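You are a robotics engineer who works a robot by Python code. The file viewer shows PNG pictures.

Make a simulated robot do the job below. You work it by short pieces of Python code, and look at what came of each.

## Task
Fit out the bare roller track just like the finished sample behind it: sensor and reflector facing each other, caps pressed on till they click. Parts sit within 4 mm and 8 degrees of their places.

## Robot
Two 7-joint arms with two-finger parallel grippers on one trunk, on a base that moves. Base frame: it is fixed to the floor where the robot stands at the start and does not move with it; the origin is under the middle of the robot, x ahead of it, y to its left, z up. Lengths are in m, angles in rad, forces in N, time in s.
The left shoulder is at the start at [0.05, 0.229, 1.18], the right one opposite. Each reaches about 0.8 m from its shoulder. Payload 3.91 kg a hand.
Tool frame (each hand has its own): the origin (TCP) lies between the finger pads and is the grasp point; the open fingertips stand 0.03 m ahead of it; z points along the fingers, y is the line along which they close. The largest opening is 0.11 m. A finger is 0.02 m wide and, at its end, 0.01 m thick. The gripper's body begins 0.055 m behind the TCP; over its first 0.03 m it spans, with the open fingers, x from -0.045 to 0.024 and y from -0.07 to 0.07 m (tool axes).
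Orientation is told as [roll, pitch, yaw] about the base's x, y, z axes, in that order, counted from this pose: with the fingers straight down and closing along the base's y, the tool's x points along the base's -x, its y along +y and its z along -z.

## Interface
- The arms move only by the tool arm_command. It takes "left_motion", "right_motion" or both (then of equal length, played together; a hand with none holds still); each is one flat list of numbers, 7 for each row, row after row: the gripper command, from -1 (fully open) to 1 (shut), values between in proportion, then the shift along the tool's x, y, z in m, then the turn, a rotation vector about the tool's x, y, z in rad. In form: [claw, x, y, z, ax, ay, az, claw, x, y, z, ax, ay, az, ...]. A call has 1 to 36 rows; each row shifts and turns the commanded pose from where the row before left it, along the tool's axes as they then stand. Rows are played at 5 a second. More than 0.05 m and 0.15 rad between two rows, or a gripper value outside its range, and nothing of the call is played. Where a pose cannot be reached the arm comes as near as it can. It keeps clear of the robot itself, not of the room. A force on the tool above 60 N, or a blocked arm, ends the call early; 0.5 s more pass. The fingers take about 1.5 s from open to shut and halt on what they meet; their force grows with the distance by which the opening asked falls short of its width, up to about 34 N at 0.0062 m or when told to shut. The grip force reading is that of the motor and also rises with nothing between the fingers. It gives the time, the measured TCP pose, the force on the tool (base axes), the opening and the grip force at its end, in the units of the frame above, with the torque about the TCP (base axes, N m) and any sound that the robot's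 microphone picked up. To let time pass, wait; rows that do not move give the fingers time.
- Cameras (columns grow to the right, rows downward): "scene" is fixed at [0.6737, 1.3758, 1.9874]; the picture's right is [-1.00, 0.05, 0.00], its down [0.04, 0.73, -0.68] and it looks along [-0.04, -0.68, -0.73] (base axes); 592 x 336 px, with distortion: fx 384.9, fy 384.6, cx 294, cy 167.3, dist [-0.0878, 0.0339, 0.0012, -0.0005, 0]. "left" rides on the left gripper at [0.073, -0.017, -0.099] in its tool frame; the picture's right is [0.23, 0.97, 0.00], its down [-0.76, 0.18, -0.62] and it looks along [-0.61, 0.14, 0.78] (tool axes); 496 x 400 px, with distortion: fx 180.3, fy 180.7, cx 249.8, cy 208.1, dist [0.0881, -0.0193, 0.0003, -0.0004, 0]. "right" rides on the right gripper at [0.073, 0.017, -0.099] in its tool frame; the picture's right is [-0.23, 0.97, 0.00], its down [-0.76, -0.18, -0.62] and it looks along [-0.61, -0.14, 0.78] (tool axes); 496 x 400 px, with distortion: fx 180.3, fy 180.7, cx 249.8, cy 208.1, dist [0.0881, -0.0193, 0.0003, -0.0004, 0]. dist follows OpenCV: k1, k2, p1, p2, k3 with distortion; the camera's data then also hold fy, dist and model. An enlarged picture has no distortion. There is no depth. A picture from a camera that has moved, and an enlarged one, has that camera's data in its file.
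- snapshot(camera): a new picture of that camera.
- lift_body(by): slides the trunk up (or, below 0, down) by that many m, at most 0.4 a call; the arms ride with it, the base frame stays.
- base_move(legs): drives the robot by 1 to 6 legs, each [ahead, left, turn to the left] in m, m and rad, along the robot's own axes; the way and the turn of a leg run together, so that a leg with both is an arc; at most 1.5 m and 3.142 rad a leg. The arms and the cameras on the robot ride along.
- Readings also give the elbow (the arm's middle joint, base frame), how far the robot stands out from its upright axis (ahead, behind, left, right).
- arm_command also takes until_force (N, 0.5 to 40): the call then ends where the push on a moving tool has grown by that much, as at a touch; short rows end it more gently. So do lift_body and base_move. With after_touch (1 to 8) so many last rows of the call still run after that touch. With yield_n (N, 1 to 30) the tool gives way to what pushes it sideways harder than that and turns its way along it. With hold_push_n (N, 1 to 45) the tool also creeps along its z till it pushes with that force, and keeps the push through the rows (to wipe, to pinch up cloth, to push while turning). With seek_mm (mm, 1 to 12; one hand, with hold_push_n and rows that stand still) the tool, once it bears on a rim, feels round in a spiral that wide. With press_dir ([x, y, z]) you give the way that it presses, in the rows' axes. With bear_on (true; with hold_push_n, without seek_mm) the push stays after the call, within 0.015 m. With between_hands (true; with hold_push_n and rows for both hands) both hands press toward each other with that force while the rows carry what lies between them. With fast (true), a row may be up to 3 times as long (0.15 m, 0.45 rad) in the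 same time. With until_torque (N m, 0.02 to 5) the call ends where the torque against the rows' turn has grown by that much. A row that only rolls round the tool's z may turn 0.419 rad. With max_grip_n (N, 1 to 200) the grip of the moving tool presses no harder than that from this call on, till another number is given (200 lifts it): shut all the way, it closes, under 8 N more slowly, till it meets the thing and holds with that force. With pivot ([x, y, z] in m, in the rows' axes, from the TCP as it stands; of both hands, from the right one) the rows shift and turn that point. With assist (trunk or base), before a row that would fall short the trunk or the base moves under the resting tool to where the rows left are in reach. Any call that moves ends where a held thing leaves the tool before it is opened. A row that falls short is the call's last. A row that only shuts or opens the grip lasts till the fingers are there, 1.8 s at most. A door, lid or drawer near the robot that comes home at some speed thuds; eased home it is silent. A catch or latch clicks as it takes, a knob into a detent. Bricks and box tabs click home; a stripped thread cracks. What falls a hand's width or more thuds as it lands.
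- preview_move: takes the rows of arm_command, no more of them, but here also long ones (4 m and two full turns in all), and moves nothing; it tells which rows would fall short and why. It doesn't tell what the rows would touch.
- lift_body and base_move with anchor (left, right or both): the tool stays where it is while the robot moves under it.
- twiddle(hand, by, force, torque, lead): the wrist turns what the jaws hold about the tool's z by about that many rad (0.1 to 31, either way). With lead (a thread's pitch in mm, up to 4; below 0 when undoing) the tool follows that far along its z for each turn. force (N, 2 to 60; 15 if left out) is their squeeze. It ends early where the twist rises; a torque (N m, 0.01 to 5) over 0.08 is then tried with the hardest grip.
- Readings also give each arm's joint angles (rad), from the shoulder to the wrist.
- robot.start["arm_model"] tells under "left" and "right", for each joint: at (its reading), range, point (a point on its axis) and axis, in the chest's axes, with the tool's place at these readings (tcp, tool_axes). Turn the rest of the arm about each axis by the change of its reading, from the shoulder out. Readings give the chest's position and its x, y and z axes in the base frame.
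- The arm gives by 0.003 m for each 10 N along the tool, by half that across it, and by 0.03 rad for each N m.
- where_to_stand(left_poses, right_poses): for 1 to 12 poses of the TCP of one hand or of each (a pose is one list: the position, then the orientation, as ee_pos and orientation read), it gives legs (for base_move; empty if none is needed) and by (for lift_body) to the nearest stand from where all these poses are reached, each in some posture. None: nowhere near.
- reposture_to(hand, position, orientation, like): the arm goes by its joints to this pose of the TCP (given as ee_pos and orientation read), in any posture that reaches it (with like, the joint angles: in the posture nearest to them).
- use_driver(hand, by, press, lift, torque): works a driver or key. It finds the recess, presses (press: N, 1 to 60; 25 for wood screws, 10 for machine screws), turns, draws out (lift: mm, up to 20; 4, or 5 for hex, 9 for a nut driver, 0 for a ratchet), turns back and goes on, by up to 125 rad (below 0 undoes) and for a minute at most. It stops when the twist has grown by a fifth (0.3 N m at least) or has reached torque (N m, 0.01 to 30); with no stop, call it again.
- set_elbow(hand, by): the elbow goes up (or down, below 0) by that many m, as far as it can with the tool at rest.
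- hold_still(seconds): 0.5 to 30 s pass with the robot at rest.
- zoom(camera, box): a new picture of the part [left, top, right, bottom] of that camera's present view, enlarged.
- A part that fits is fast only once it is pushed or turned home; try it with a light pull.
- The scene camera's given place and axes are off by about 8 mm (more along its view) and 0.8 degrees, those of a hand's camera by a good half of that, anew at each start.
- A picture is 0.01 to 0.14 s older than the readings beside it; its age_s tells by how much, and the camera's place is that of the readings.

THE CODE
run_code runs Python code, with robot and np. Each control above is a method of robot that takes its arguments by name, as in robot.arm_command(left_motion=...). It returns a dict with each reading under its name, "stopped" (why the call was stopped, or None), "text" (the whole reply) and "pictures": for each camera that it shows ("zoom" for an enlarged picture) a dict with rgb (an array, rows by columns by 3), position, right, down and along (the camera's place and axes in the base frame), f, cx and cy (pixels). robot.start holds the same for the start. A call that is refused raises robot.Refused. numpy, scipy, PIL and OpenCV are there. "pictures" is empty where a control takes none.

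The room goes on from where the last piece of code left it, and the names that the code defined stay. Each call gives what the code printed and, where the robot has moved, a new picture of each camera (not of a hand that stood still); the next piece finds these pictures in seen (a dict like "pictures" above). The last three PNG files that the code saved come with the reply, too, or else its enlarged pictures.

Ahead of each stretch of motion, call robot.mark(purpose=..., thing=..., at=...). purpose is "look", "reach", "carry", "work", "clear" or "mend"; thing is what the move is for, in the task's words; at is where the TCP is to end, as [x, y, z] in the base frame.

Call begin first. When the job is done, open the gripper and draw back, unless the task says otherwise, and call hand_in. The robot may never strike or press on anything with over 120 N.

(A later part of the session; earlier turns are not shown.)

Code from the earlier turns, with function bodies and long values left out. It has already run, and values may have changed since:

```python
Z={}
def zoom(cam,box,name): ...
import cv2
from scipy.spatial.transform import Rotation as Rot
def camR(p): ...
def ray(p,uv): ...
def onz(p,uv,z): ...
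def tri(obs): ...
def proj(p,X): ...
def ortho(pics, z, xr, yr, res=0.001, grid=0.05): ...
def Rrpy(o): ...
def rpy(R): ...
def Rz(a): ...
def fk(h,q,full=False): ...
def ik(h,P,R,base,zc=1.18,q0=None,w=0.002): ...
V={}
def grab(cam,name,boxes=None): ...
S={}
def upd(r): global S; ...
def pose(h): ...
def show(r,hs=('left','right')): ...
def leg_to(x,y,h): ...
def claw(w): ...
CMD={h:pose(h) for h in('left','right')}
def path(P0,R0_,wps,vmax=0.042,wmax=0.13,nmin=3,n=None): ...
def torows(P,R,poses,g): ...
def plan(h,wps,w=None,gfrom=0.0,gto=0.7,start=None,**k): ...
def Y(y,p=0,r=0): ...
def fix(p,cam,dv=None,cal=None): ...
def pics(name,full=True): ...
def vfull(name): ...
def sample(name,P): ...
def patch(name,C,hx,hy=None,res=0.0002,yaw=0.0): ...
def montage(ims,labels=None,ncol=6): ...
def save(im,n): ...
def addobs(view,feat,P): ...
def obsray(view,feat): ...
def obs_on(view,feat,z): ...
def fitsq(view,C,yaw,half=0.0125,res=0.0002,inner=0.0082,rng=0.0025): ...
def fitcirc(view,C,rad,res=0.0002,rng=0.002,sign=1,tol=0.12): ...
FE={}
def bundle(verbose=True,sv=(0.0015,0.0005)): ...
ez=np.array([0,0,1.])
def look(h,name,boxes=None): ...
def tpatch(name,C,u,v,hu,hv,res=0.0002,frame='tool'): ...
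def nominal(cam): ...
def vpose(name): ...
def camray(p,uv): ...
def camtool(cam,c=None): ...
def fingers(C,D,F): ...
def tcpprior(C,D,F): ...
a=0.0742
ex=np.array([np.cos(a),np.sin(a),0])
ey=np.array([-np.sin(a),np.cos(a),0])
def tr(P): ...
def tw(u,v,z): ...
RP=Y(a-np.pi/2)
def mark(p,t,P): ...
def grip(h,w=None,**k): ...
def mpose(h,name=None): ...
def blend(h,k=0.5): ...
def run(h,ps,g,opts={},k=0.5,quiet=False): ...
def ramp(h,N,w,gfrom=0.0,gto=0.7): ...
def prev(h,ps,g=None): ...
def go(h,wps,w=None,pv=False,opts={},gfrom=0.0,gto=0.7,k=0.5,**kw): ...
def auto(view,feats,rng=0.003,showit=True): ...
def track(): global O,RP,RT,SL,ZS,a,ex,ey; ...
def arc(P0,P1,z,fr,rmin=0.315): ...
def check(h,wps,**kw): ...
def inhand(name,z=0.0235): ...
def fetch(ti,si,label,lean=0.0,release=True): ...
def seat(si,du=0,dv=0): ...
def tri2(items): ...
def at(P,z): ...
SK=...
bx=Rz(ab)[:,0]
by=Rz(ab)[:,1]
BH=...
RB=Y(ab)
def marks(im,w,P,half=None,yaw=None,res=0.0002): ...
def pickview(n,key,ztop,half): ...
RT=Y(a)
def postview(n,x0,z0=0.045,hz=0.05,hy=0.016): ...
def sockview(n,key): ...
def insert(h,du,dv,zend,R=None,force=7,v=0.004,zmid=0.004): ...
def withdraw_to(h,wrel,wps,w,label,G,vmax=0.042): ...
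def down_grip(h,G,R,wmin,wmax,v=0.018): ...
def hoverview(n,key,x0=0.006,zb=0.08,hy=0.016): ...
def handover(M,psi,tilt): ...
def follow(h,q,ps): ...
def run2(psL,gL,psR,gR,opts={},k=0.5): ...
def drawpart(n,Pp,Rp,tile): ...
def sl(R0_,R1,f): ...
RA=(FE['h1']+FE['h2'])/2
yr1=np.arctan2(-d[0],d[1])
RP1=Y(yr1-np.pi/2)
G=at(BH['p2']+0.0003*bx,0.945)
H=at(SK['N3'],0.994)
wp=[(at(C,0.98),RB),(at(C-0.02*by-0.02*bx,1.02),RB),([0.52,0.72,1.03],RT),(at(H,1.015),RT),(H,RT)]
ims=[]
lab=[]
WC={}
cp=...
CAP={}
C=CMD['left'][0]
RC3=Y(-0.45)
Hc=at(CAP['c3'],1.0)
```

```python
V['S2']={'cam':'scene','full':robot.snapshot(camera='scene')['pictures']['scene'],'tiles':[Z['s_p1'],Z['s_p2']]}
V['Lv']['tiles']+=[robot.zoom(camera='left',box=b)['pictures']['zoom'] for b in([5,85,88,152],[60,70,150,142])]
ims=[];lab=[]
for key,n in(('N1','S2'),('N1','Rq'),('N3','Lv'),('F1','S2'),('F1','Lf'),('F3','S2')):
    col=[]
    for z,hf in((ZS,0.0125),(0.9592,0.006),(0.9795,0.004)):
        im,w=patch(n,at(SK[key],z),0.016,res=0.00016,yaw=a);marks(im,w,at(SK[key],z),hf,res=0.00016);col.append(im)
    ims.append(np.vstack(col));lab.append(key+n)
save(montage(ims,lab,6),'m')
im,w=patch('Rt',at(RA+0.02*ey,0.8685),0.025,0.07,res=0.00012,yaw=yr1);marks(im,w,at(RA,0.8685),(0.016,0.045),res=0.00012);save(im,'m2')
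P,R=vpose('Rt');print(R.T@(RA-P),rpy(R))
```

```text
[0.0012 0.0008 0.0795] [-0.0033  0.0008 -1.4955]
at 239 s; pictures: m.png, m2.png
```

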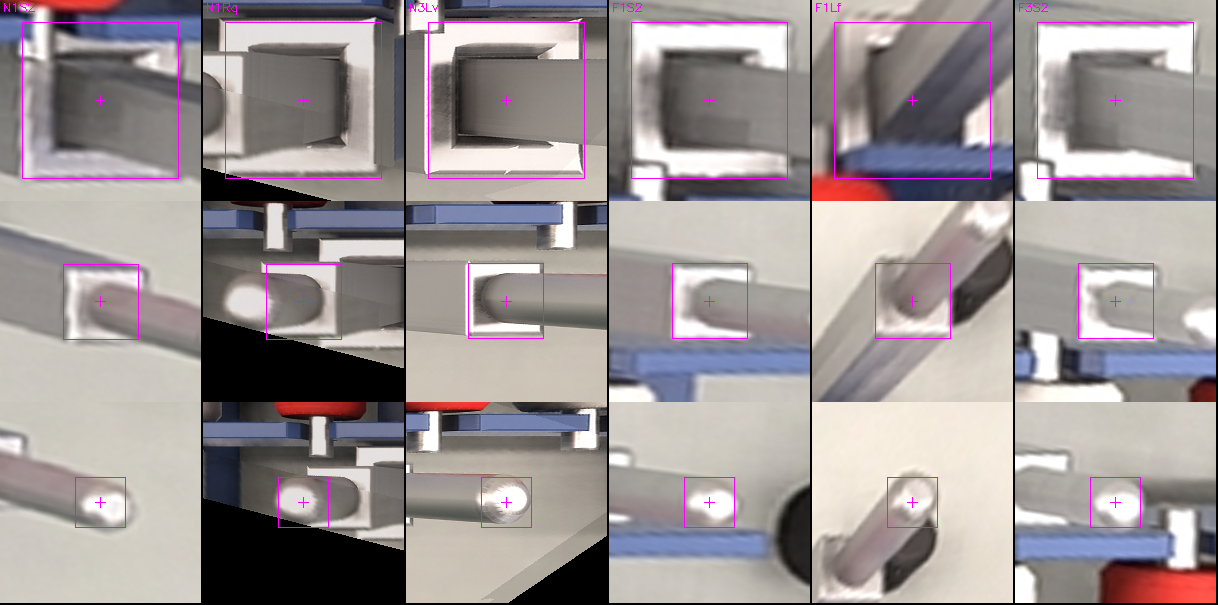

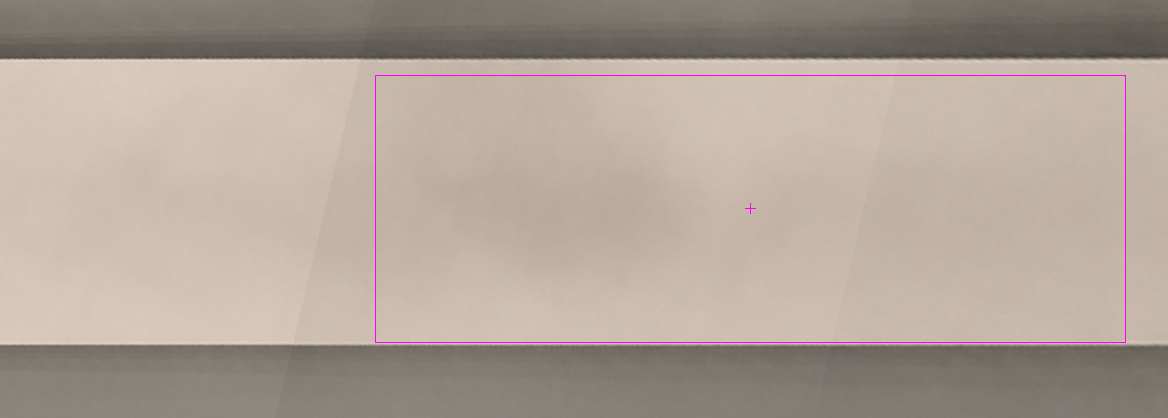

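```python
C=CMD['right'][0];P,R=vpose('Rt')
G=at(RA+0.0003*ex,0.8918)
mark('reach','near guide rail',G)
down_grip('right',G,RP1,0.030,0.036,v=0.014)
look('right','Ru',[[180,0,304,100],[190,80,314,180],[190,150,314,250],[300,0,424,100],[300,150,424,240]])
ims=[]
for f in('t1','t2'):
    im,w=patch('Ru',FE[f],0.01,res=0.0001,yaw=a);marks(im,w,FE[f],res=0.0001);ims.append(im)
    im,w=patch('Rt',FE[f],0.01,res=0.0001,yaw=a);marks(im,w,FE[f],res=0.0001);ims.append(im)
save(montage(ims,None,4),'m')
def railview(n,z=0.022):
    im,wl=tpatch(n,[0.025,0,z],[1,0,0],[0,1,0],0.075,0.024,res=0.000125)
    for y in(-0.017,0.017): r_=int(round((y+0.024)/0.000125));[cv2.line(im,(c,r_),(c+40,r_),(255,0,255),1) for c in range(0,1200,100)]
    return im
save(railview('Ru'),'m2');P,R=vpose('Ru');print(P,R.T@(RA-P),rpy(R))
```

```text
t 240.8 stopped None base [0.0697, 0.613, -0.448] chest [0.0718, 0.6127, 1.2302]
  right [0.4882, 0.1041, 0.8927] [-0.006, 0.0, -1.498] F [0.1, 0.6, 0.7] T [0.0, 0.03, -0.04] w 0.0335 gf 33.9 q [1.438, 0.508, -1.881, 0.887, -1.421, 1.211, -1.723]
   rows 7 P [0.4881 0.104  0.893 ] err mm [-0.4  1.2  1.2] rot mrad [-0.5  5.6 -0.3]
[0.488  0.1038 0.8933] [-0.0011  0.0002  0.026 ] [-0.0052 -0.0002 -1.4946]
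at 241 s; pictures: scene, right, m.png, m2.png
```

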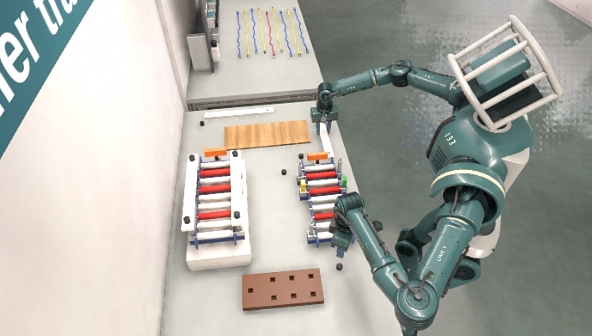

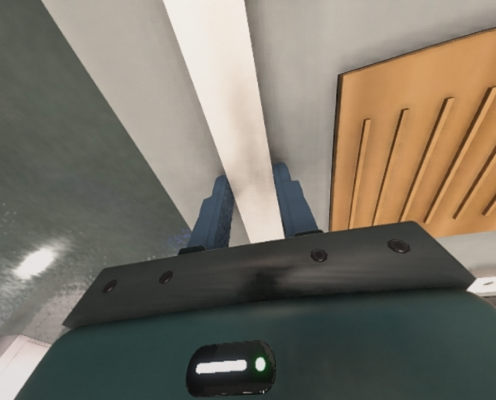

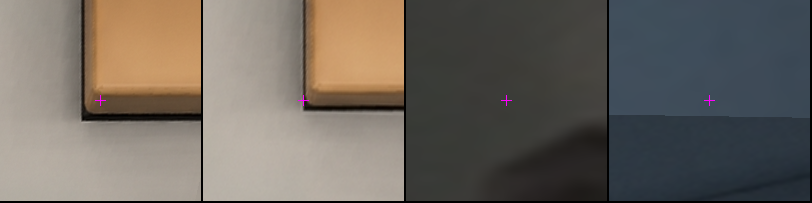

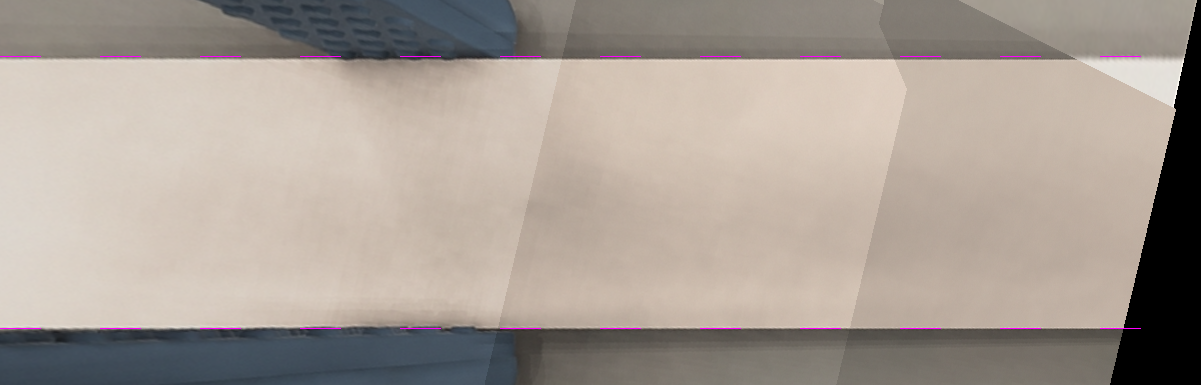

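```python
Pg,Rg=mpose('right');Rrail=Rot.from_rotvec(0.005*ey).as_matrix()@RP   # same tilt as at the grasp
print(rpy(Rg),rpy(Rrail))
e=Rot.from_matrix(Rg@RP1.T).as_rotvec();e[2]=0
Rrail=Rot.from_rotvec(e).as_matrix()@RP;print(rpy(Rrail))
H=tw(-0.075,0.0009,1.0175);C=CMD['right'][0]
mark('carry','near guide rail',at(H,0.992))
wp=[(at(C,0.95),RP1),(at(C+0.015*ey,1.025),Rrail),(at(H-0.2*ey,1.045),Rrail),(at(H-0.01*ey,1.04),Rrail),(H,Rrail)]
check('right',wp,vmax=0.033);go('right',wp,vmax=0.033)
look('right','Rv',[[180,0,304,100],[190,80,314,180],[190,150,314,250],[280,0,404,100],[300,80,424,180]])
look('left','Lw',[[0,70,124,170],[5,85,88,152]])
zoom('scene',[290,140,388,196],'s_p1')
```

```text
[-0.0056 -0.0001 -1.4963] [-0.005   0.     -1.4963]
[-0.0056 -0.0001 -1.4963]
t 245.5 stopped None base [0.0697, 0.613, -0.448] chest [0.0702, 0.6132, 1.2269]
  right [0.4454, 0.5089, 1.0174] [-0.006, 0.0, -1.498] F [-0.5, -0.9, -1.2] T [0.04, -0.01, 0.0] w 0.0335 gf 34.2 q [1.751, 0.045, -1.819, 1.634, -1.396, 1.326, -0.546]
   rows 21 P [0.4456 0.5088 1.0177] err mm [-0.4  0.2  0.2] rot mrad [ 0.1 -0.9 -0. ]
s_p1 (335, 592, 3) {'position': array([0.6737, 1.3758, 1.9874]), 'right': array([-0.9987,  0.0518,  0.    ]), 'down': array([ 0.0379,  0.7309, -0.6814]), 'along': array([-0.0353, -0.6805, -0.7319]), 'f': 2284.0, 'cx': 27.2, 'cy': 163.3, 'age_s': 0.045}
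at 245 s; pictures: scene, right, s_p1.png
```

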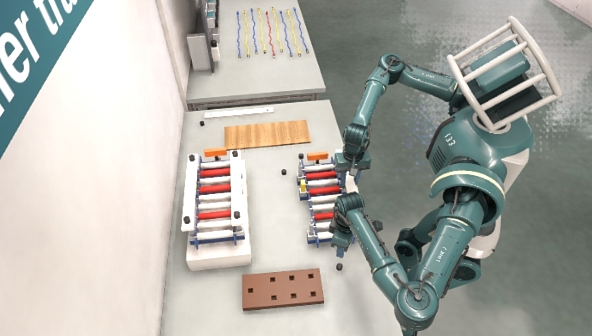

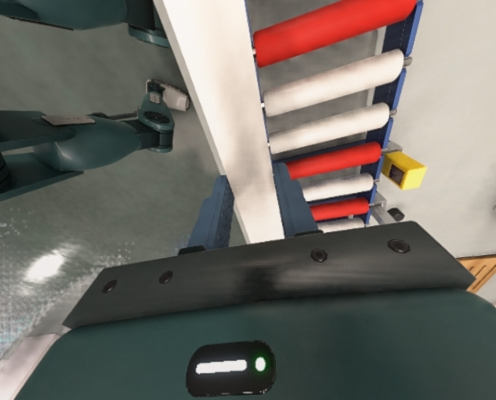

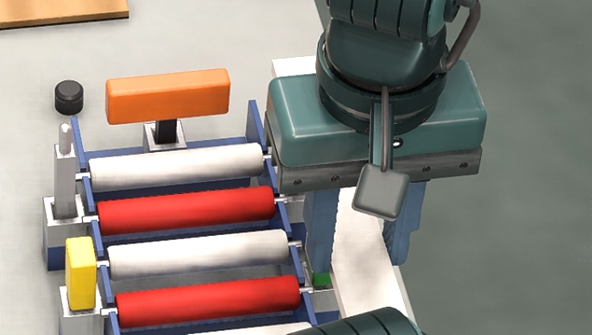

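```python
V['S3']={'cam':'scene','full':robot.snapshot(camera='scene')['pictures']['scene'],'tiles':[Z['s_p1']]}
save(V['Lw']['full']['rgb'],'m3')
P,R=vpose('Rv');Pm,Rm=mpose('right')
for nm,(p,r_) in(('cam',(P,R)),('mean',(Pm,Rm))):
    print(nm,[tr(p+r_@np.array([x-0.0009,0,0.023])) for x in(0.133,-0.133)])
ims=[]
zt=0.9945
for n,key,z in(('Lw','N3',zt),('Lw','N3',zt-0.01),('Lw','N3',0.9592),('S3','N1',zt)):
    im,w=patch(n,at(SK[key],z),0.025,0.038,res=0.00012,yaw=a);marks(im,w,at(SK[key],z),(0.017,0.028) if z>0.97 else 0.006,res=0.00012);ims.append(im)
save(montage(ims,None,2),'m')
im,w=patch('Rv',tw(-0.005,0.02,0.919),0.075,0.075,res=0.00015,yaw=a)
for k in range(9):
    for u in(0.0597,-0.0597): marks(im,w,tw(u,-0.152+0.038*k+0.019,0.919),(0.002,0.0129),res=0.00015)
save(np.vstack([railview('Rv',0.023)[:,:1001],im[:300],im[750:]]),'m2')
```

```text
cam [array([-0.0754,  0.1331,  0.995 ]), array([-0.075 , -0.1329,  0.9951])]
mean [array([-0.0755,  0.1332,  0.9947]), array([-0.0755, -0.1328,  0.9947])]
at 245 s; pictures: m3.png, m.png, m2.png
```

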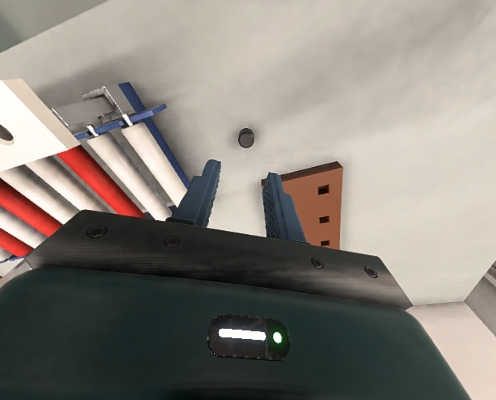

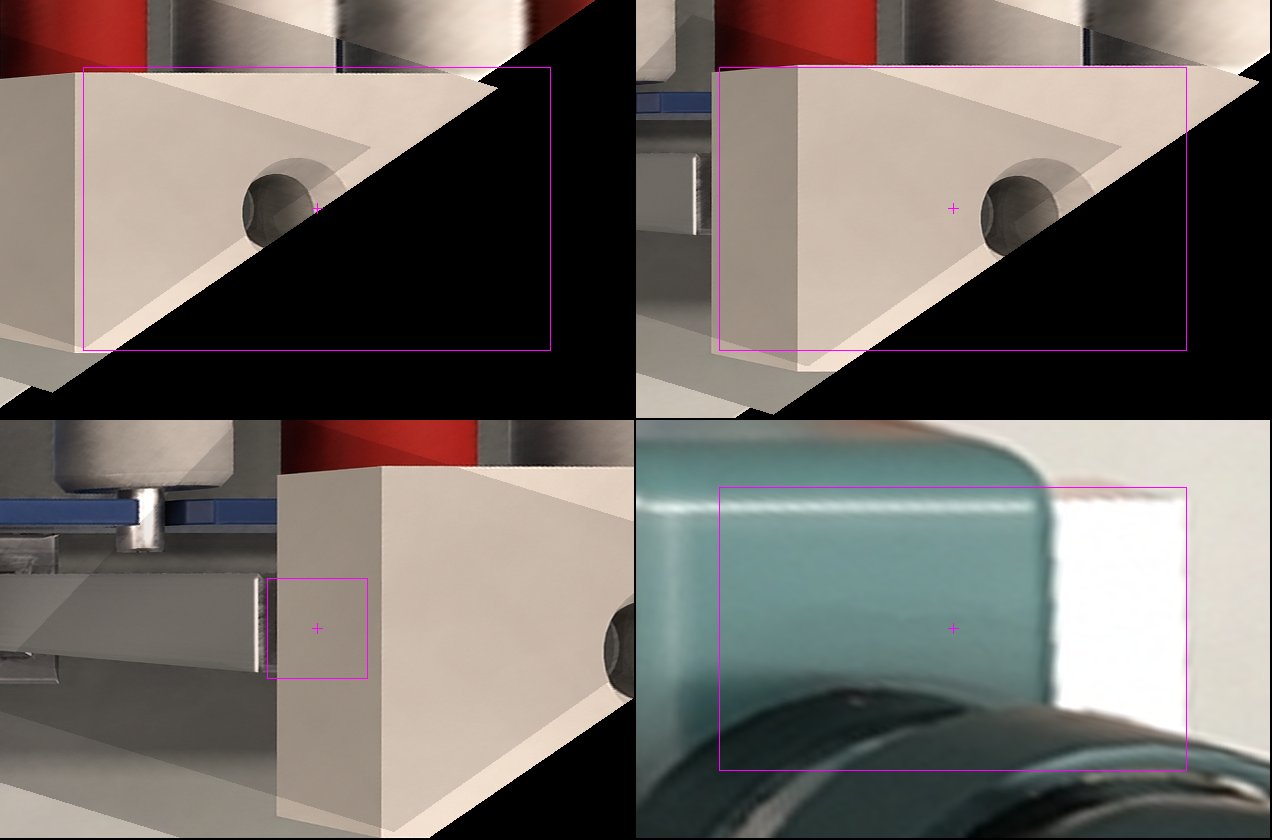

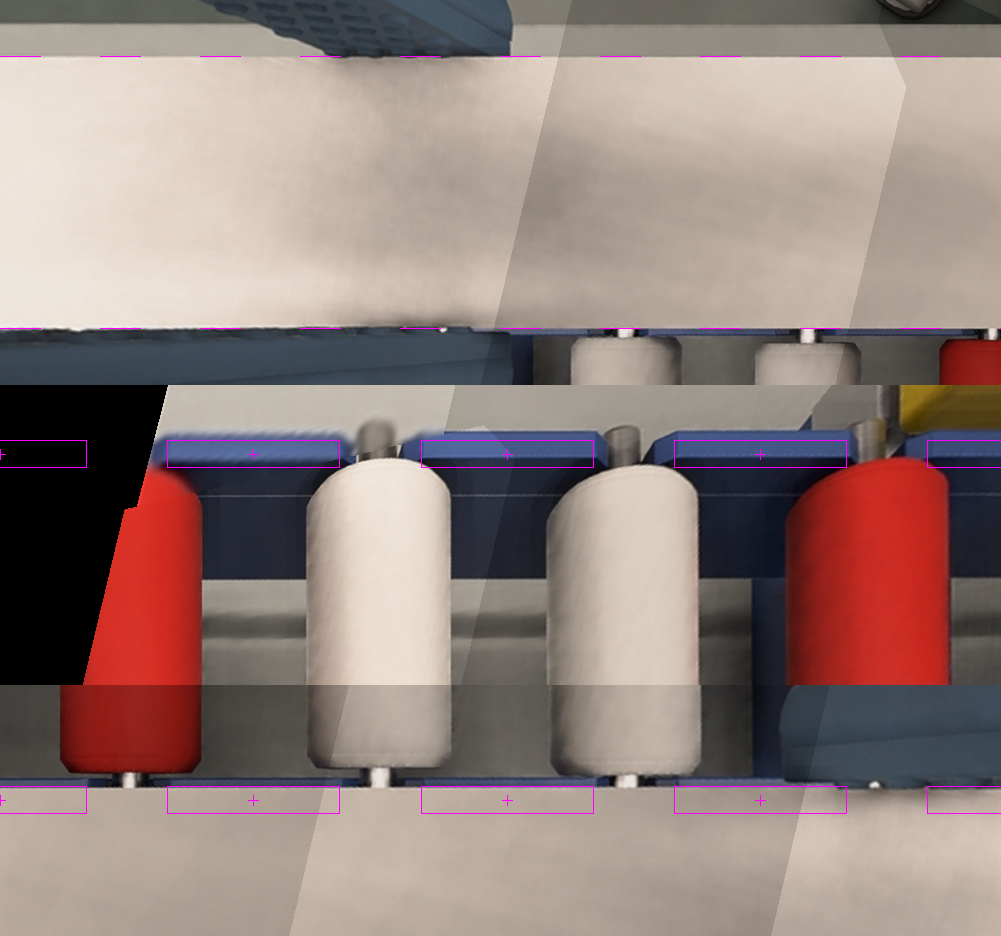

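```python
C=CMD['right'][0]
r=insert('right',-0.0012,-0.0002,0.9895,Rrail,v=0.004,zmid=0.003)
look('right','Rw',[[180,0,304,100],[190,80,314,180],[190,150,314,250]])
look('left','Lx',[[0,70,124,170],[5,85,88,152]])
ims=[]
for n,key,z in(('Lx','N3',0.969),('Lx','N3',0.959)):
    im,w=patch(n,at(SK[key],z),0.025,0.038,res=0.00012,yaw=a);marks(im,w,at(SK[key],z),(0.017,0.028),res=0.00012);ims.append(im)
save(montage(ims,None,2),'m');save(railview('Rw',0.023),'m2')
```

```text
t 247.6 stopped None base [0.0697, 0.613, -0.448] chest [0.0701, 0.6132, 1.227]
  right [0.4468, 0.5086, 0.9923] [-0.005, 0.0, -1.498] F [-0.2, -0.3, 4.6] T [0.02, 0.02, 0.01] w 0.0335 gf 34.2 q [1.703, 0.033, -1.855, 1.618, -1.442, 1.288, -0.545]
   rows 10 P [0.4471 0.5088 0.9926] err mm [ 0.2 -0.2  3.1] rot mrad [ 0.6 -0.5 -0.6]
at 248 s; pictures: scene, right, m.png, m2.png
```

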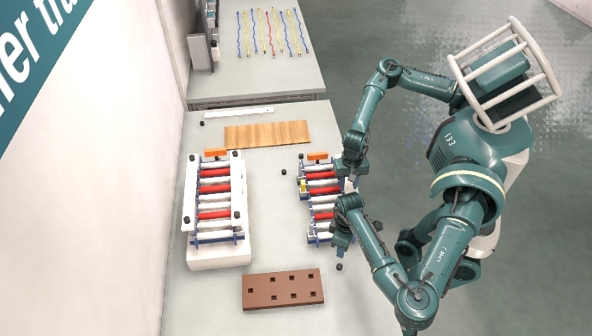

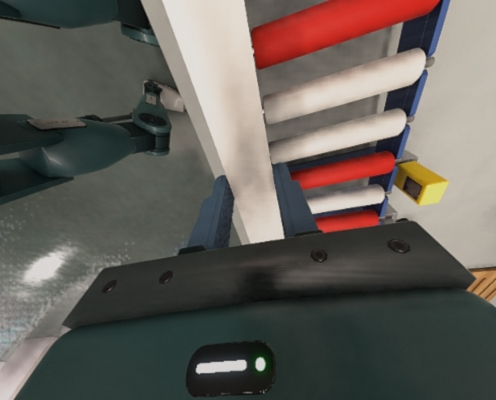

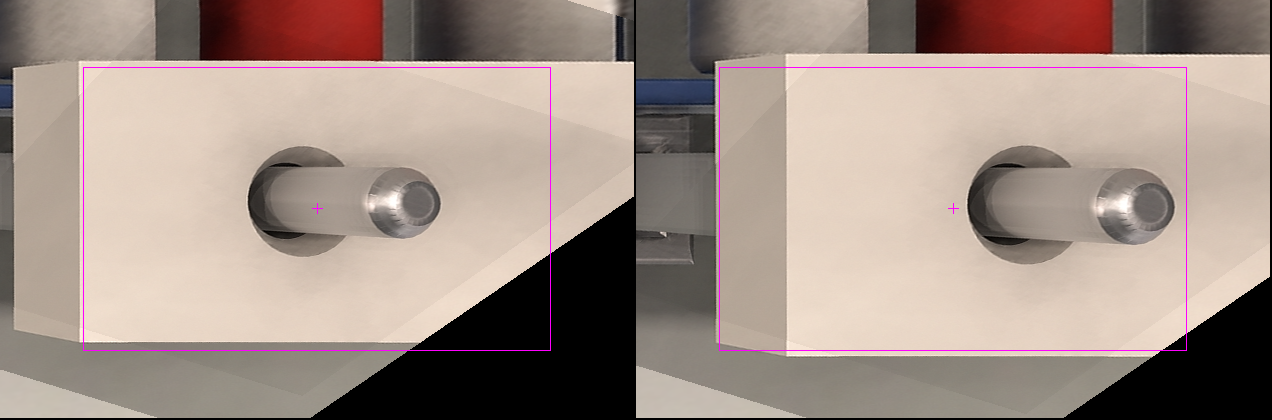

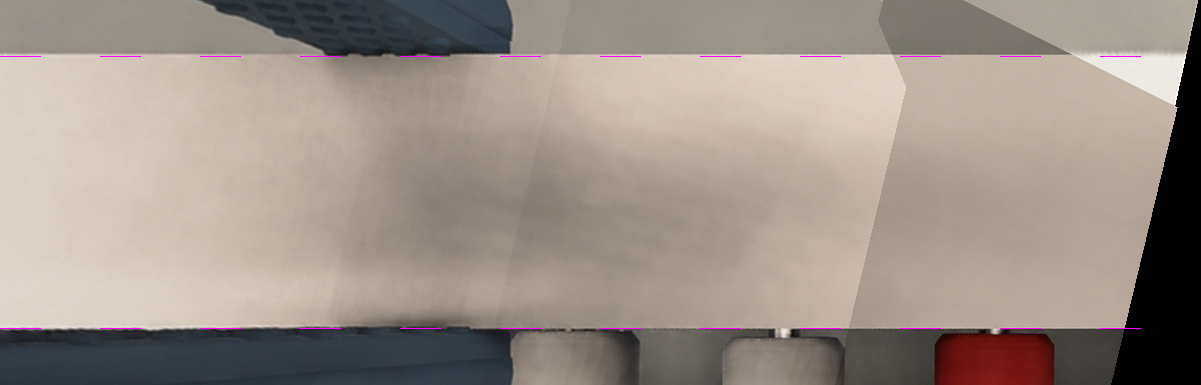

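```python
_show=show
def show(r,hs=('left','right')):
    _show(r,hs)
    for l in r.get('text','').split('\n'):
        if any(k in l.lower() for k in('sound','heard','click','thud','micro','went','sank','seek')): print('   >>',l)
C=CMD['right'][0]
mark('clear','near guide rail',[0.23,0.09,1.11]);grip('right',0.05)
wp=[(at(C,1.04),Rrail),([0.44,0.40,1.10],Y(-1.75)),([0.35,0.20,1.11],Y(-2.5)),([0.23,0.09,1.11],Y(-3.2))]
check('right',wp);go('right',wp)
look('left','Ly',[[205,105,288,172],[0,70,124,170]])
im,w=patch('Ly',at(CAP['c3'],0.8763),0.018,res=0.0001);marks(im,w,at(CAP['c3'],0.8763),0.00775,res=0.0001);save(im,'m')
P,R=vpose('Ly');print(P,CMD['left'][0],R.T@(CAP['c3']-P))
zoom('scene',[290,140,388,196],'s_p1')
```

```text
t 248.6 stopped None base [0.0697, 0.613, -0.448] chest [0.0702, 0.6131, 1.227]
  right [0.4468, 0.5085, 0.9923] [-0.006, 0.0, -1.498] F [0.3, 0.4, -0.5] T [0.02, -0.01, -0.01] w 0.0505 gf 0.1 q [1.705, 0.033, -1.855, 1.618, -1.442, 1.288, -0.545]
t 252.9 stopped None base [0.0697, 0.613, -0.448] chest [0.0704, 0.6141, 1.2276]
  right [0.2305, 0.0901, 1.1078] [-0.001, 0.006, 3.088] F [-0.1, -0.3, 0.4] T [-0.04, 0.01, -0.02] w 0.0505 gf 0.1 q [2.07, 1.454, -1.873, 1.974, -1.442, 1.721, 0.131]
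   rows 20 P [0.23   0.0897 1.1081] err mm [ 0.  -0.3 -1.9] rot mrad [ 1.1 -5.4  4.6]
[0.5026 0.7587 0.9985] [0.502  0.7605 0.9999] [0.001  0.002  0.1222]
s_p1 (335, 592, 3) {'position': array([0.6737, 1.3758, 1.9874]), 'right': array([-0.9987,  0.0518,  0.    ]), 'down': array([ 0.0379,  0.7309, -0.6814]), 'along': array([-0.0353, -0.6805, -0.7319]), 'f': 2284.0, 'cx': 27.2, 'cy': 163.3, 'age_s': 0.038}
at 253 s; pictures: scene, right, m.png, s_p1.png
```

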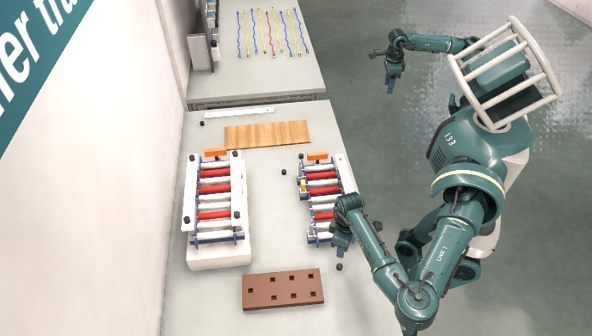

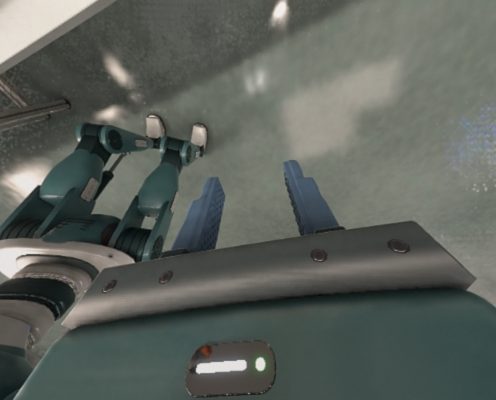

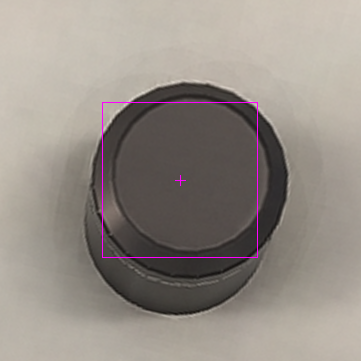

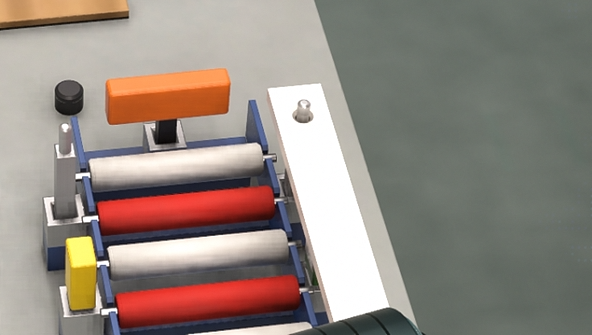

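```python
G=np.array([0.502,0.7612,0.894])
mark('reach','cap (near left)',G)
down_grip('left',G,RC3,0.016,0.022,v=0.025)
look('left','Lz',[[205,120,288,200]])
def capview(n,zt=0.0177):
    im,wl=tpatch(n,[0,0,zt],[1,0,0],[0,1,0],0.022,0.018,res=0.0001);cv2.circle(im,(220,180),77,(255,0,255),1);cv2.drawMarker(im,(220,180),(255,0,255),0,10);return im
P,R=vpose('Lz');print('hand',P,'cap top in tool',R.T@(CAP['c3']-P))
C=CMD['left'][0];H=at(SK['N3'],0.9795+0.034+0.005)
mark('carry','cap (near left)',at(H,1.003))
wp=[(at(C,0.96),RC3),(at(C-0.02*ey-0.01*ex,1.02),RC3),(at(H+0.025*ey+0.012*ex,1.035),Y(-0.1)),(at(H,1.028),RT),(H,RT)]
check('left',wp,vmax=0.033);go('left',wp,vmax=0.033)
look('left','LA',[[205,120,288,200],[190,80,300,170]])
def pinview(n,key):
    im,w=patch(n,at(SK[key],0.969),0.025,0.036,res=0.00012,yaw=a);marks(im,w,at(SK[key],0.969),(0.017,0.028),res=0.00012);c=(300,208);cv2.circle(im,c,54,(255,0,255),1);return im
save(montage([cv2.convertScaleAbs(capview('Lz'),alpha=1.5),cv2.convertScaleAbs(capview('LA'),alpha=1.5)],None,2),'m2');save(pinview('LA','N3'),'m')
P,R=vpose('LA');print(np.round((tr(P+R@np.array([0,0,0.034]))-tr(at(SK['N3'],0.9795)))*1000,1),rpy(R))
```

```text
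t 255.3 stopped None base [0.0697, 0.613, -0.448] chest [0.0705, 0.6141, 1.2276]
  left [0.5028, 0.7615, 0.8938] [0.004, 0.0, -0.449] F [-0.2, 0.3, 0.0] T [-0.03, -0.01, -0.02] w 0.0186 gf 34.1 q [0.771, 1.318, -1.218, 2.157, 1.169, -1.328, 0.85]
   rows 8 P [0.5026 0.7617 0.8938] err mm [ 0.6  0.5 -0.2] rot mrad [ 4.3 -1.6  0.4]
hand [0.5024 0.7619 0.8938] cap top in tool [-0.0002 -0.0013  0.0175]
t 258.1 stopped None base [0.0697, 0.613, -0.448] chest [0.0708, 0.6131, 1.2283]
  left [0.4359, 0.6405, 1.0174] [-0.002, 0.0, 0.075] F [0.3, 0.5, -0.6] T [0.04, 0.0, 0.0] w 0.0186 gf 33.5 q [1.136, 0.927, -1.185, 2.349, 1.407, -1.768, 1.876]
   rows 12 P [0.4359 0.6402 1.0175] err mm [-0.3 -0.1 -1. ] rot mrad [-2.5  0.4 -0.5]
[-0.3 -0.4  4.1] [-0.0029  0.0012  0.0729]
at 258 s; pictures: scene, left, m2.png, m.png
```

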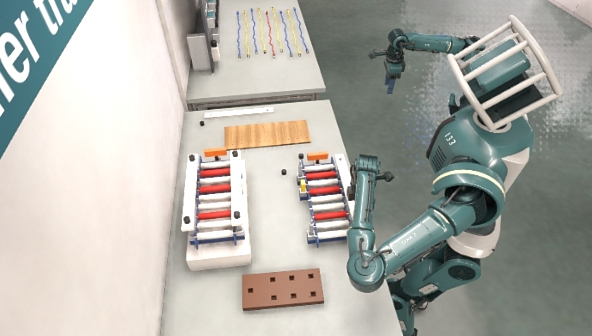

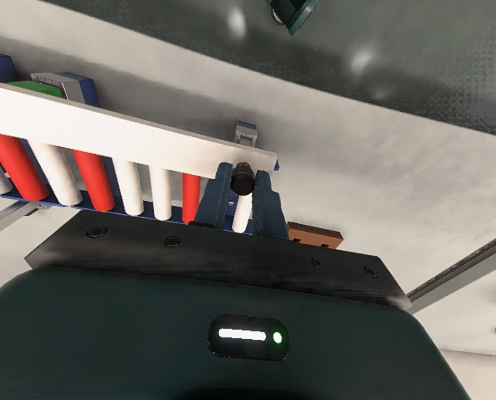

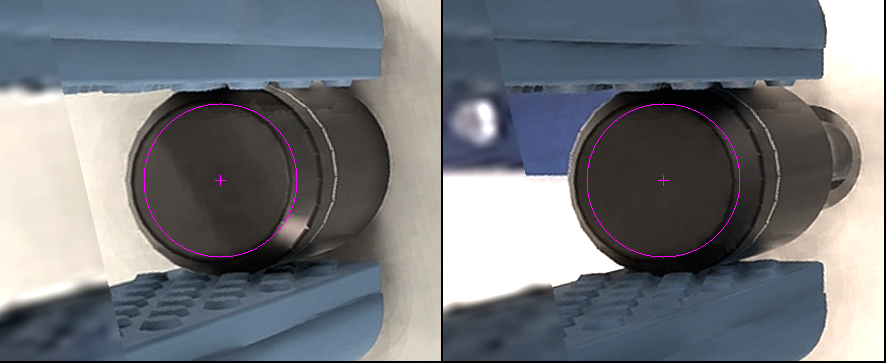

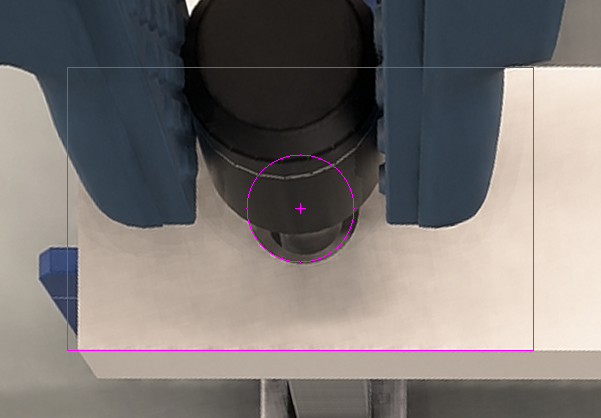

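```python
mark('work','cap (near left), pressed on till it clicks',at(SK['N3'],1.003))
r=insert('left',0.0006,0.001,0.992,RT,force=28,v=0.002,zmid=0.003)
print(r['text'])
look('left','LB',[[205,120,288,200],[190,80,300,170]])
save(cv2.convertScaleAbs(capview('LB'),alpha=1.5),'m2');save(pinview('LB','N3'),'m')
```

```text
t 261.8 stopped None base [0.0697, 0.613, -0.448] chest [0.0683, 0.6123, 1.2302]
  left [0.4361, 0.6388, 1.003] [0.0, -0.009, 0.078] F [-0.9, 1.7, 25.3] T [0.1, -0.02, 0.02] w 0.0187 gf 33.8 q [1.101, 0.916, -1.213, 2.335, 1.344, -1.749, 1.868]
   >> heard: snap
   rows 16 P [0.4361 0.6383 1.002 ] err mm [ 0.6 -0.9 10. ] rot mrad [ 1.4 -7.7  2.4]
time_s: 261.8
left_ee_pos: [0.4361, 0.6388, 1.003]
left_orientation: [0.0, -0.009, 0.078]
left_contact_force: [-0.9, 1.7, 25.3]
left_wrist_torque: [0.1, -0.02, 0.02]
left_grip_width: 0.0187
left_finger_force: 33.8
left_joint angles: [1.101, 0.916, -1.213, 2.335, 1.344, -1.749, 1.868]
left_elbow: [0.4804, 0.9306, 1.1451]
right_ee_pos: [0.2283, 0.0899, 1.1088]
right_orientation: [0.0, 0.006, 3.08]
right_contact_force: [0.5, -0.2, 0.0]
right_wrist_torque: [0.0, 0.02, -0.01]
right_grip_width: 0.0505
right_finger_force: 0.0
right_joint angles: [2.066, 1.456, -1.874, 1.976, -1.443, 1.719, 0.138]
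right_elbow: [-0.0693, 0.0872, 1.2514]
left joints allow a turn about the tool's z of: [4.887, -1.222]
trunk travel left (down, up): [-0.447, 0.056]
robot x, y, heading: [0.0697, 0.613, -0.448]
stands out: [0.465, 0.295, 0.529, 0.597]
chest position: [0.0683, 0.6123, 1.2302]
chest axes: [[0.9026, -0.4306, 0.0014], [0.4306, 0.9026, 0.0006], [-0.0016, 0.0, 1.0]]
heard: snap
at 262 s; pictures: scene, left, m2.png, m.png
```

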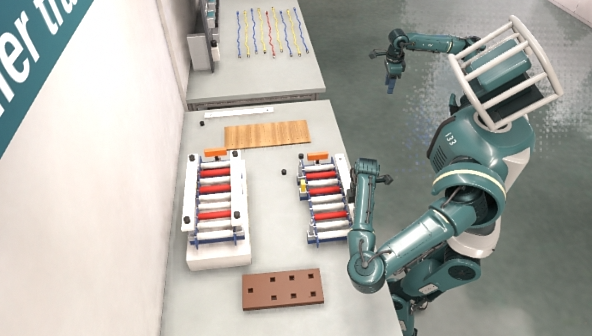

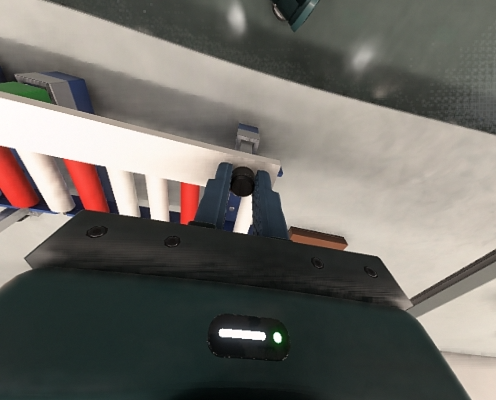

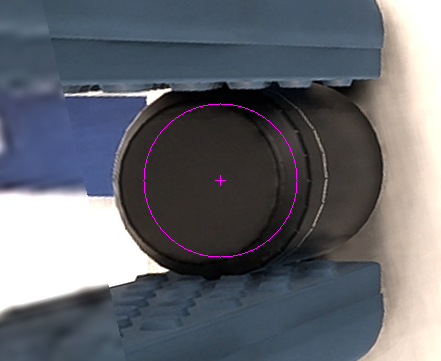

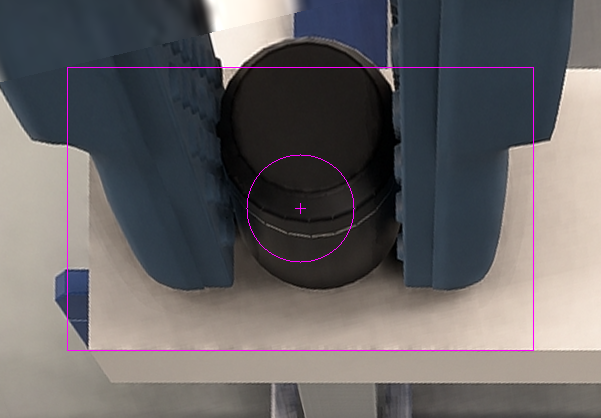

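```python
def ease_open(h,cmd,up,w):
    CMD[h]=cmd;C,Rc=cmd
    ps=[(C+up*0.5*ez,Rc),(C+up*ez,Rc),(C+up*ez,Rc)]
    run(h,ps,1.0,k=0.0)
    if S[h+'_contact_force'][2]>8: raise RuntimeError('still pressing')
    grip(h,w);blend(h,0.7)
mark('clear','cap (near left)',at(SK['N3'],1.06))
ease_open('left',(np.array([0.4355,0.6392,0.992]),RT),0.0098,0.034)
C=CMD['left'][0]
wp=[(at(C,1.045),RT),([0.48,0.72,1.10],RT),([0.575,0.83,1.13],Y(0.12))]
check('left',wp);go('left',wp)
look('left','LC',[[0,0,124,100],[90,0,214,100]])
zoom('scene',[285,195,383,251],'s_p2');zoom('scene',[170,200,268,256],'s_p3')
```

```text
t 262.5 stopped None base [0.0697, 0.613, -0.448] chest [0.0717, 0.6145, 1.2283]
  left [0.4352, 0.6393, 1.0014] [0.002, -0.005, 0.074] F [1.0, -0.1, 0.3] T [-0.03, -0.12, -0.01] w 0.0186 gf 34.4 q [1.101, 0.92, -1.21, 2.342, 1.351, -1.751, 1.871]
   rows 3 P [0.4355 0.6383 1.0013] err mm [ 0.  -0.9 -0.5] rot mrad [ 1.6 -4.9 -0.5]
t 263.1 stopped None base [0.0697, 0.613, -0.448] chest [0.0716, 0.6145, 1.2287]
  left [0.4347, 0.6389, 1.0017] [0.003, -0.005, 0.074] F [0.0, 0.8, -1.1] T [0.0, 0.02, 0.0] w 0.0338 gf 0.1 q [1.101, 0.918, -1.211, 2.344, 1.349, -1.752, 1.876]
t 265.7 stopped None base [0.0697, 0.613, -0.448] chest [0.0705, 0.6134, 1.2297]
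  left [0.5771, 0.8317, 1.1316] [-0.004, 0.005, 0.118] F [0.2, -0.3, -0.2] T [-0.04, -0.01, -0.03] w 0.0338 gf 0.1 q [1.299, 1.456, -0.977, 1.953, 1.669, -1.881, 1.068]
   rows 11 P [0.5771 0.8313 1.1306] err mm [2.1 1.3 0.6] rot mrad [-3.4  2.9 -0.9]
s_p2 (335, 592, 3) {'position': array([0.6737, 1.3758, 1.9874]), 'right': array([-0.9987,  0.0518,  0.    ]), 'down': array([ 0.0379,  0.7309, -0.6814]), 'along': array([-0.0353, -0.6805, -0.7319]), 'f': 2270.1, 'cx': 57.8, 'cy': -163.6, 'age_s': 0.055}
s_p3 (335, 592, 3) {'position': array([0.6737, 1.3758, 1.9874]), 'right': array([-0.9987,  0.0518,  0.    ]), 'down': array([ 0.0379,  0.7309, -0.6814]), 'along': array([-0.0353, -0.6805, -0.7319]), 'f': 2256.4, 'cx': 739.8, 'cy': -191.9, 'age_s': 0.055}
at 266 s; pictures: scene, left, s_p2.png, s_p3.png
```

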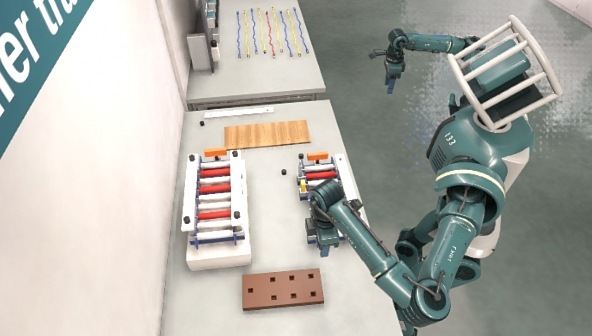

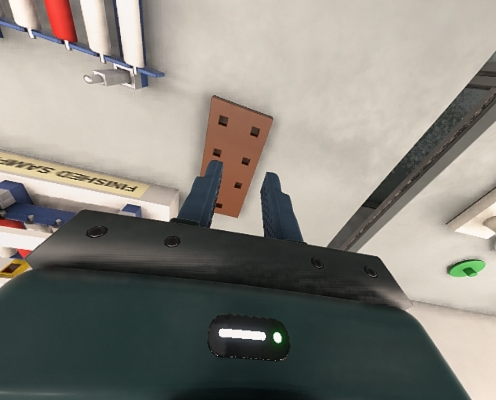

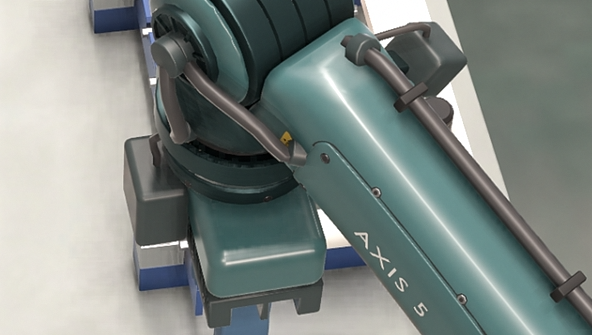

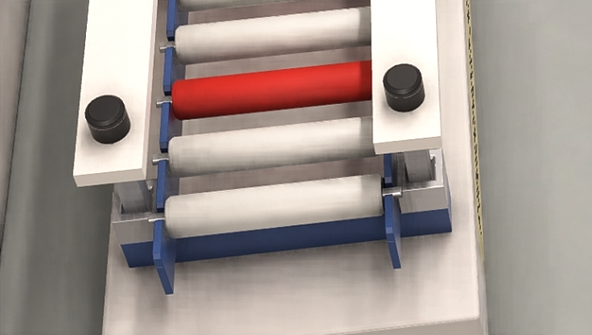

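```python
RB2=(FE['h3']+FE['h4'])/2;d=FE['h4']-FE['h3'];yr2=np.arctan2(d[1],d[0]);print(RB2,yr2)
def pl(P,R): return [float(x) for x in P]+[float(x) for x in rpy(R)]
for th in(0.25,0.35,0.45,0.55):
    Rl4=Y(-0.15,-th)
    ps=[pl(at(RB2,0.892),Y(yr2-np.pi)),pl(tw(0.075,0,1.0),RP),pl(at(CAP['c4'],0.868)-0.026*Rl4[:,2],Rl4),pl(at(CAP['c1'],0.894),RT),pl(at(SK['N1'],1.01),RT),pl(at(SK['F3'],1.01),RT)]
    t=robot.where_to_stand(right_poses=ps);print(th,t['text'].replace('\n',' '))
    if t.get('legs') is not None:
        x,y,h=S['robot x, y, heading']
        for l in t['legs']:
            dd=Rz(h)[:2,:2]@np.array(l[:2]);x+=dd[0];y+=dd[1];h+=l[2]
        print('   base',round(x,3),round(y,3),round(h,3),'shoulder',np.array([x,y])+Rz(h)[:2,:2]@np.array([0.05,-0.229]))
im,w=patch('S',[0.45,0.2,0.86],0.1,0.3,res=0.0005);save(im,'m');print(w(0,0))
zoom('scene',[360,110,540,300],'s_robot')
```

```text
[ 0.8644 -0.0602  0.8673] 0.07089420537158875
0.25 legs: None by: None
0.35 legs: None by: None
0.45 legs: None by: None
0.55 legs: [[0.225, -0.3, 0.0], [0.0, 0.0, 1.571]] by: -0.2
   base 0.143 0.245 1.123 shoulder [0.3706 0.1911]
[0.55 0.5  0.86]
s_robot (335, 592, 3) {'position': array([0.6737, 1.3758, 1.9874]), 'right': array([-0.9987,  0.0518,  0.    ]), 'down': array([ 0.0379,  0.7309, -0.6814]), 'along': array([-0.0353, -0.6805, -0.7319]), 'f': 652.2, 'cx': 53.5, 'cy': 100.8, 'age_s': 0.055}
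at 266 s; pictures: scene, m.png, s_robot.png
```

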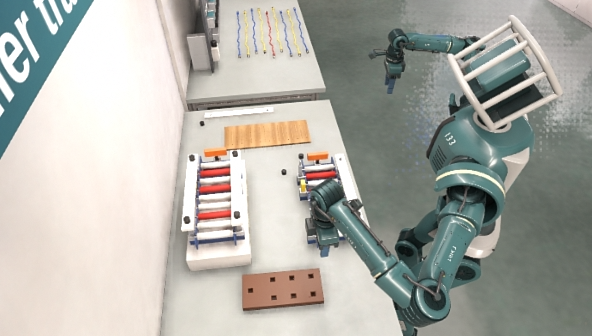

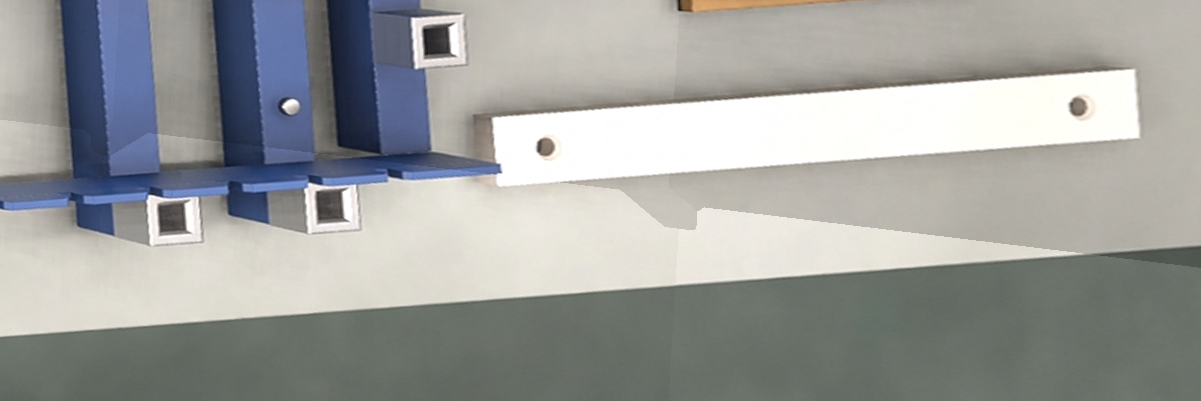

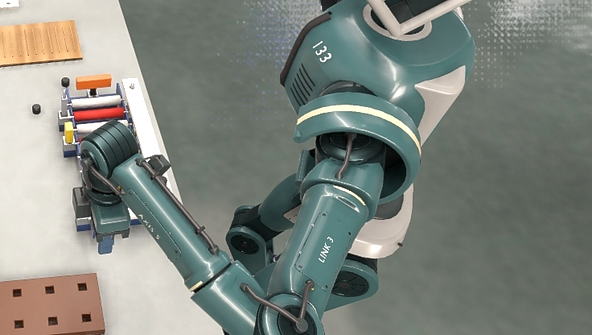

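```python
base3=(0.192,0.25,0.70)
for nm,P,R in [('rail2',at(RB2,0.892),Y(yr2-np.pi)),('place',tw(0.075,0,1.02),RP),('c1',at(CAP['c1'],0.894),RP),('c1h',at(CAP['c1'],0.96),RP),('N1',at(SK['N1'],1.02),RT),('F3',at(SK['F3'],1.02),RT),('c4',at(CAP['c4'],0.868)-0.026*Y(-0.15,-0.42)[:,2],Y(-0.15,-0.42)),('c4b',at(CAP['c4'],0.868)-0.026*Y(-0.15+np.pi,0.42)[:,2],Y(-0.15+np.pi,0.42))]:
    q,e=ik('right',P,R,base3,1.16,q0=np.array([1.5,1.0,-1.6,1.5,-1.5,1.5,-0.8]));print(nm,np.round(q,2),round(e,4))
mark('reach','far guide rail',[0.72,0.10,1.04])
r=upd(robot.lift_body(by=-0.07));show(r)
leg=leg_to(*base3);print(leg)
r=upd(robot.base_move(legs=[leg]));show(r)
for h in('left','right'): CMD[h]=mpose(h)
look('right','Rx')
zoom('scene',[330,90,480,260],'s_robot');zoom('scene',[285,195,383,251],'s_p2');zoom('scene',[275,140,373,196],'s_p1')
```

```text
rail2 [ 1.42  1.62 -1.69  1.24 -1.47  1.31  0.23] 0.0
place [ 1.69  0.37 -1.58  1.53 -1.46  1.61  0.22] 0.0
c1 [ 1.37  1.27 -1.66  2.36 -1.82  1.41  0.17] 0.0
c1h [ 1.54  1.29 -1.58  2.4  -1.6   1.55  0.17] 0.0
N1 [ 1.7   0.54 -1.49  2.31 -1.39  1.61 -0.74] 0.0
F3 [ 1.67 -0.15 -1.57  0.72 -1.5   1.63 -1.64] 0.0001
c4 [ 1.37  1.21 -1.65  0.77 -1.62  0.95 -2.67] 0.0001
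c4b [ 1.35  1.21 -1.62  0.77 -1.63  0.96  0.47] 0.0
t 267.3 stopped None base [0.0697, 0.613, -0.448] chest [0.0704, 0.6139, 1.1601]
  left [0.5758, 0.8319, 1.0617] [-0.002, 0.003, 0.118] F [1.0, -0.4, -1.2] T [0.01, 0.0, -0.01] w 0.0338 gf 0.1 q [1.271, 1.452, -0.944, 1.957, 1.667, -1.887, 1.072]
  right [0.2286, 0.0907, 1.04] [0.001, 0.004, 3.08] F [-0.5, -0.3, 0.0] T [-0.06, 0.01, 0.01] w 0.0505 gf 0.0 q [2.084, 1.454, -1.89, 1.974, -1.442, 1.719, 0.138]
[0.08003657760759456, -0.396931682915746, 1.148]
t 271.4 stopped None base [0.1949, 0.2472, 0.691] chest [0.1924, 0.2477, 1.1605]
  left [0.2071, 0.7973, 1.0609] [-0.002, 0.003, 1.256] F [-0.6, 1.1, 0.3] T [0.01, -0.01, 0.01] w 0.0338 gf 0.0 q [1.269, 1.454, -0.946, 1.957, 1.665, -1.883, 1.072]
  right [0.7336, 0.173, 1.0391] [0.0, 0.003, -2.065] F [0.1, 0.2, 0.1] T [-0.01, -0.03, 0.0] w 0.0505 gf 0.0 q [2.082, 1.454, -1.89, 1.974, -1.443, 1.717, 0.136]
s_robot (335, 592, 3) {'position': array([0.6737, 1.3758, 1.9874]), 'right': array([-0.9987,  0.0518,  0.    ]), 'down': array([ 0.0379,  0.7309, -0.6814]), 'along': array([-0.0353, -0.6805, -0.7319]), 'f': 739.0, 'cx': 78.3, 'cy': 152.2, 'age_s': 0.045}
s_p2 (335, 592, 3) {'position': array([0.6737, 1.3758, 1.9874]), 'right': array([-0.9987,  0.0518,  0.    ]), 'down': array([ 0.0379,  0.7309, -0.6814]), 'along': array([-0.0353, -0.6805, -0.7319]), 'f': 2270.1, 'cx': 57.8, 'cy': -163.6, 'age_s': 0.045}
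s_p1 (335, 592, 3) {'position': array([0.6737, 1.3758, 1.9874]), 'right': array([-0.9987,  0.0518,  0.    ]), 'down': array([ 0.0379,  0.7309, -0.6814]), 'along': array([-0.0353, -0.6805, -0.7319]), 'f': 2287.5, 'cx': 116.5, 'cy': 163.1, 'age_s': 0.045}
at 271 s; pictures: scene, right, left, s_robot.png, s_p2.png, s_p1.png
```

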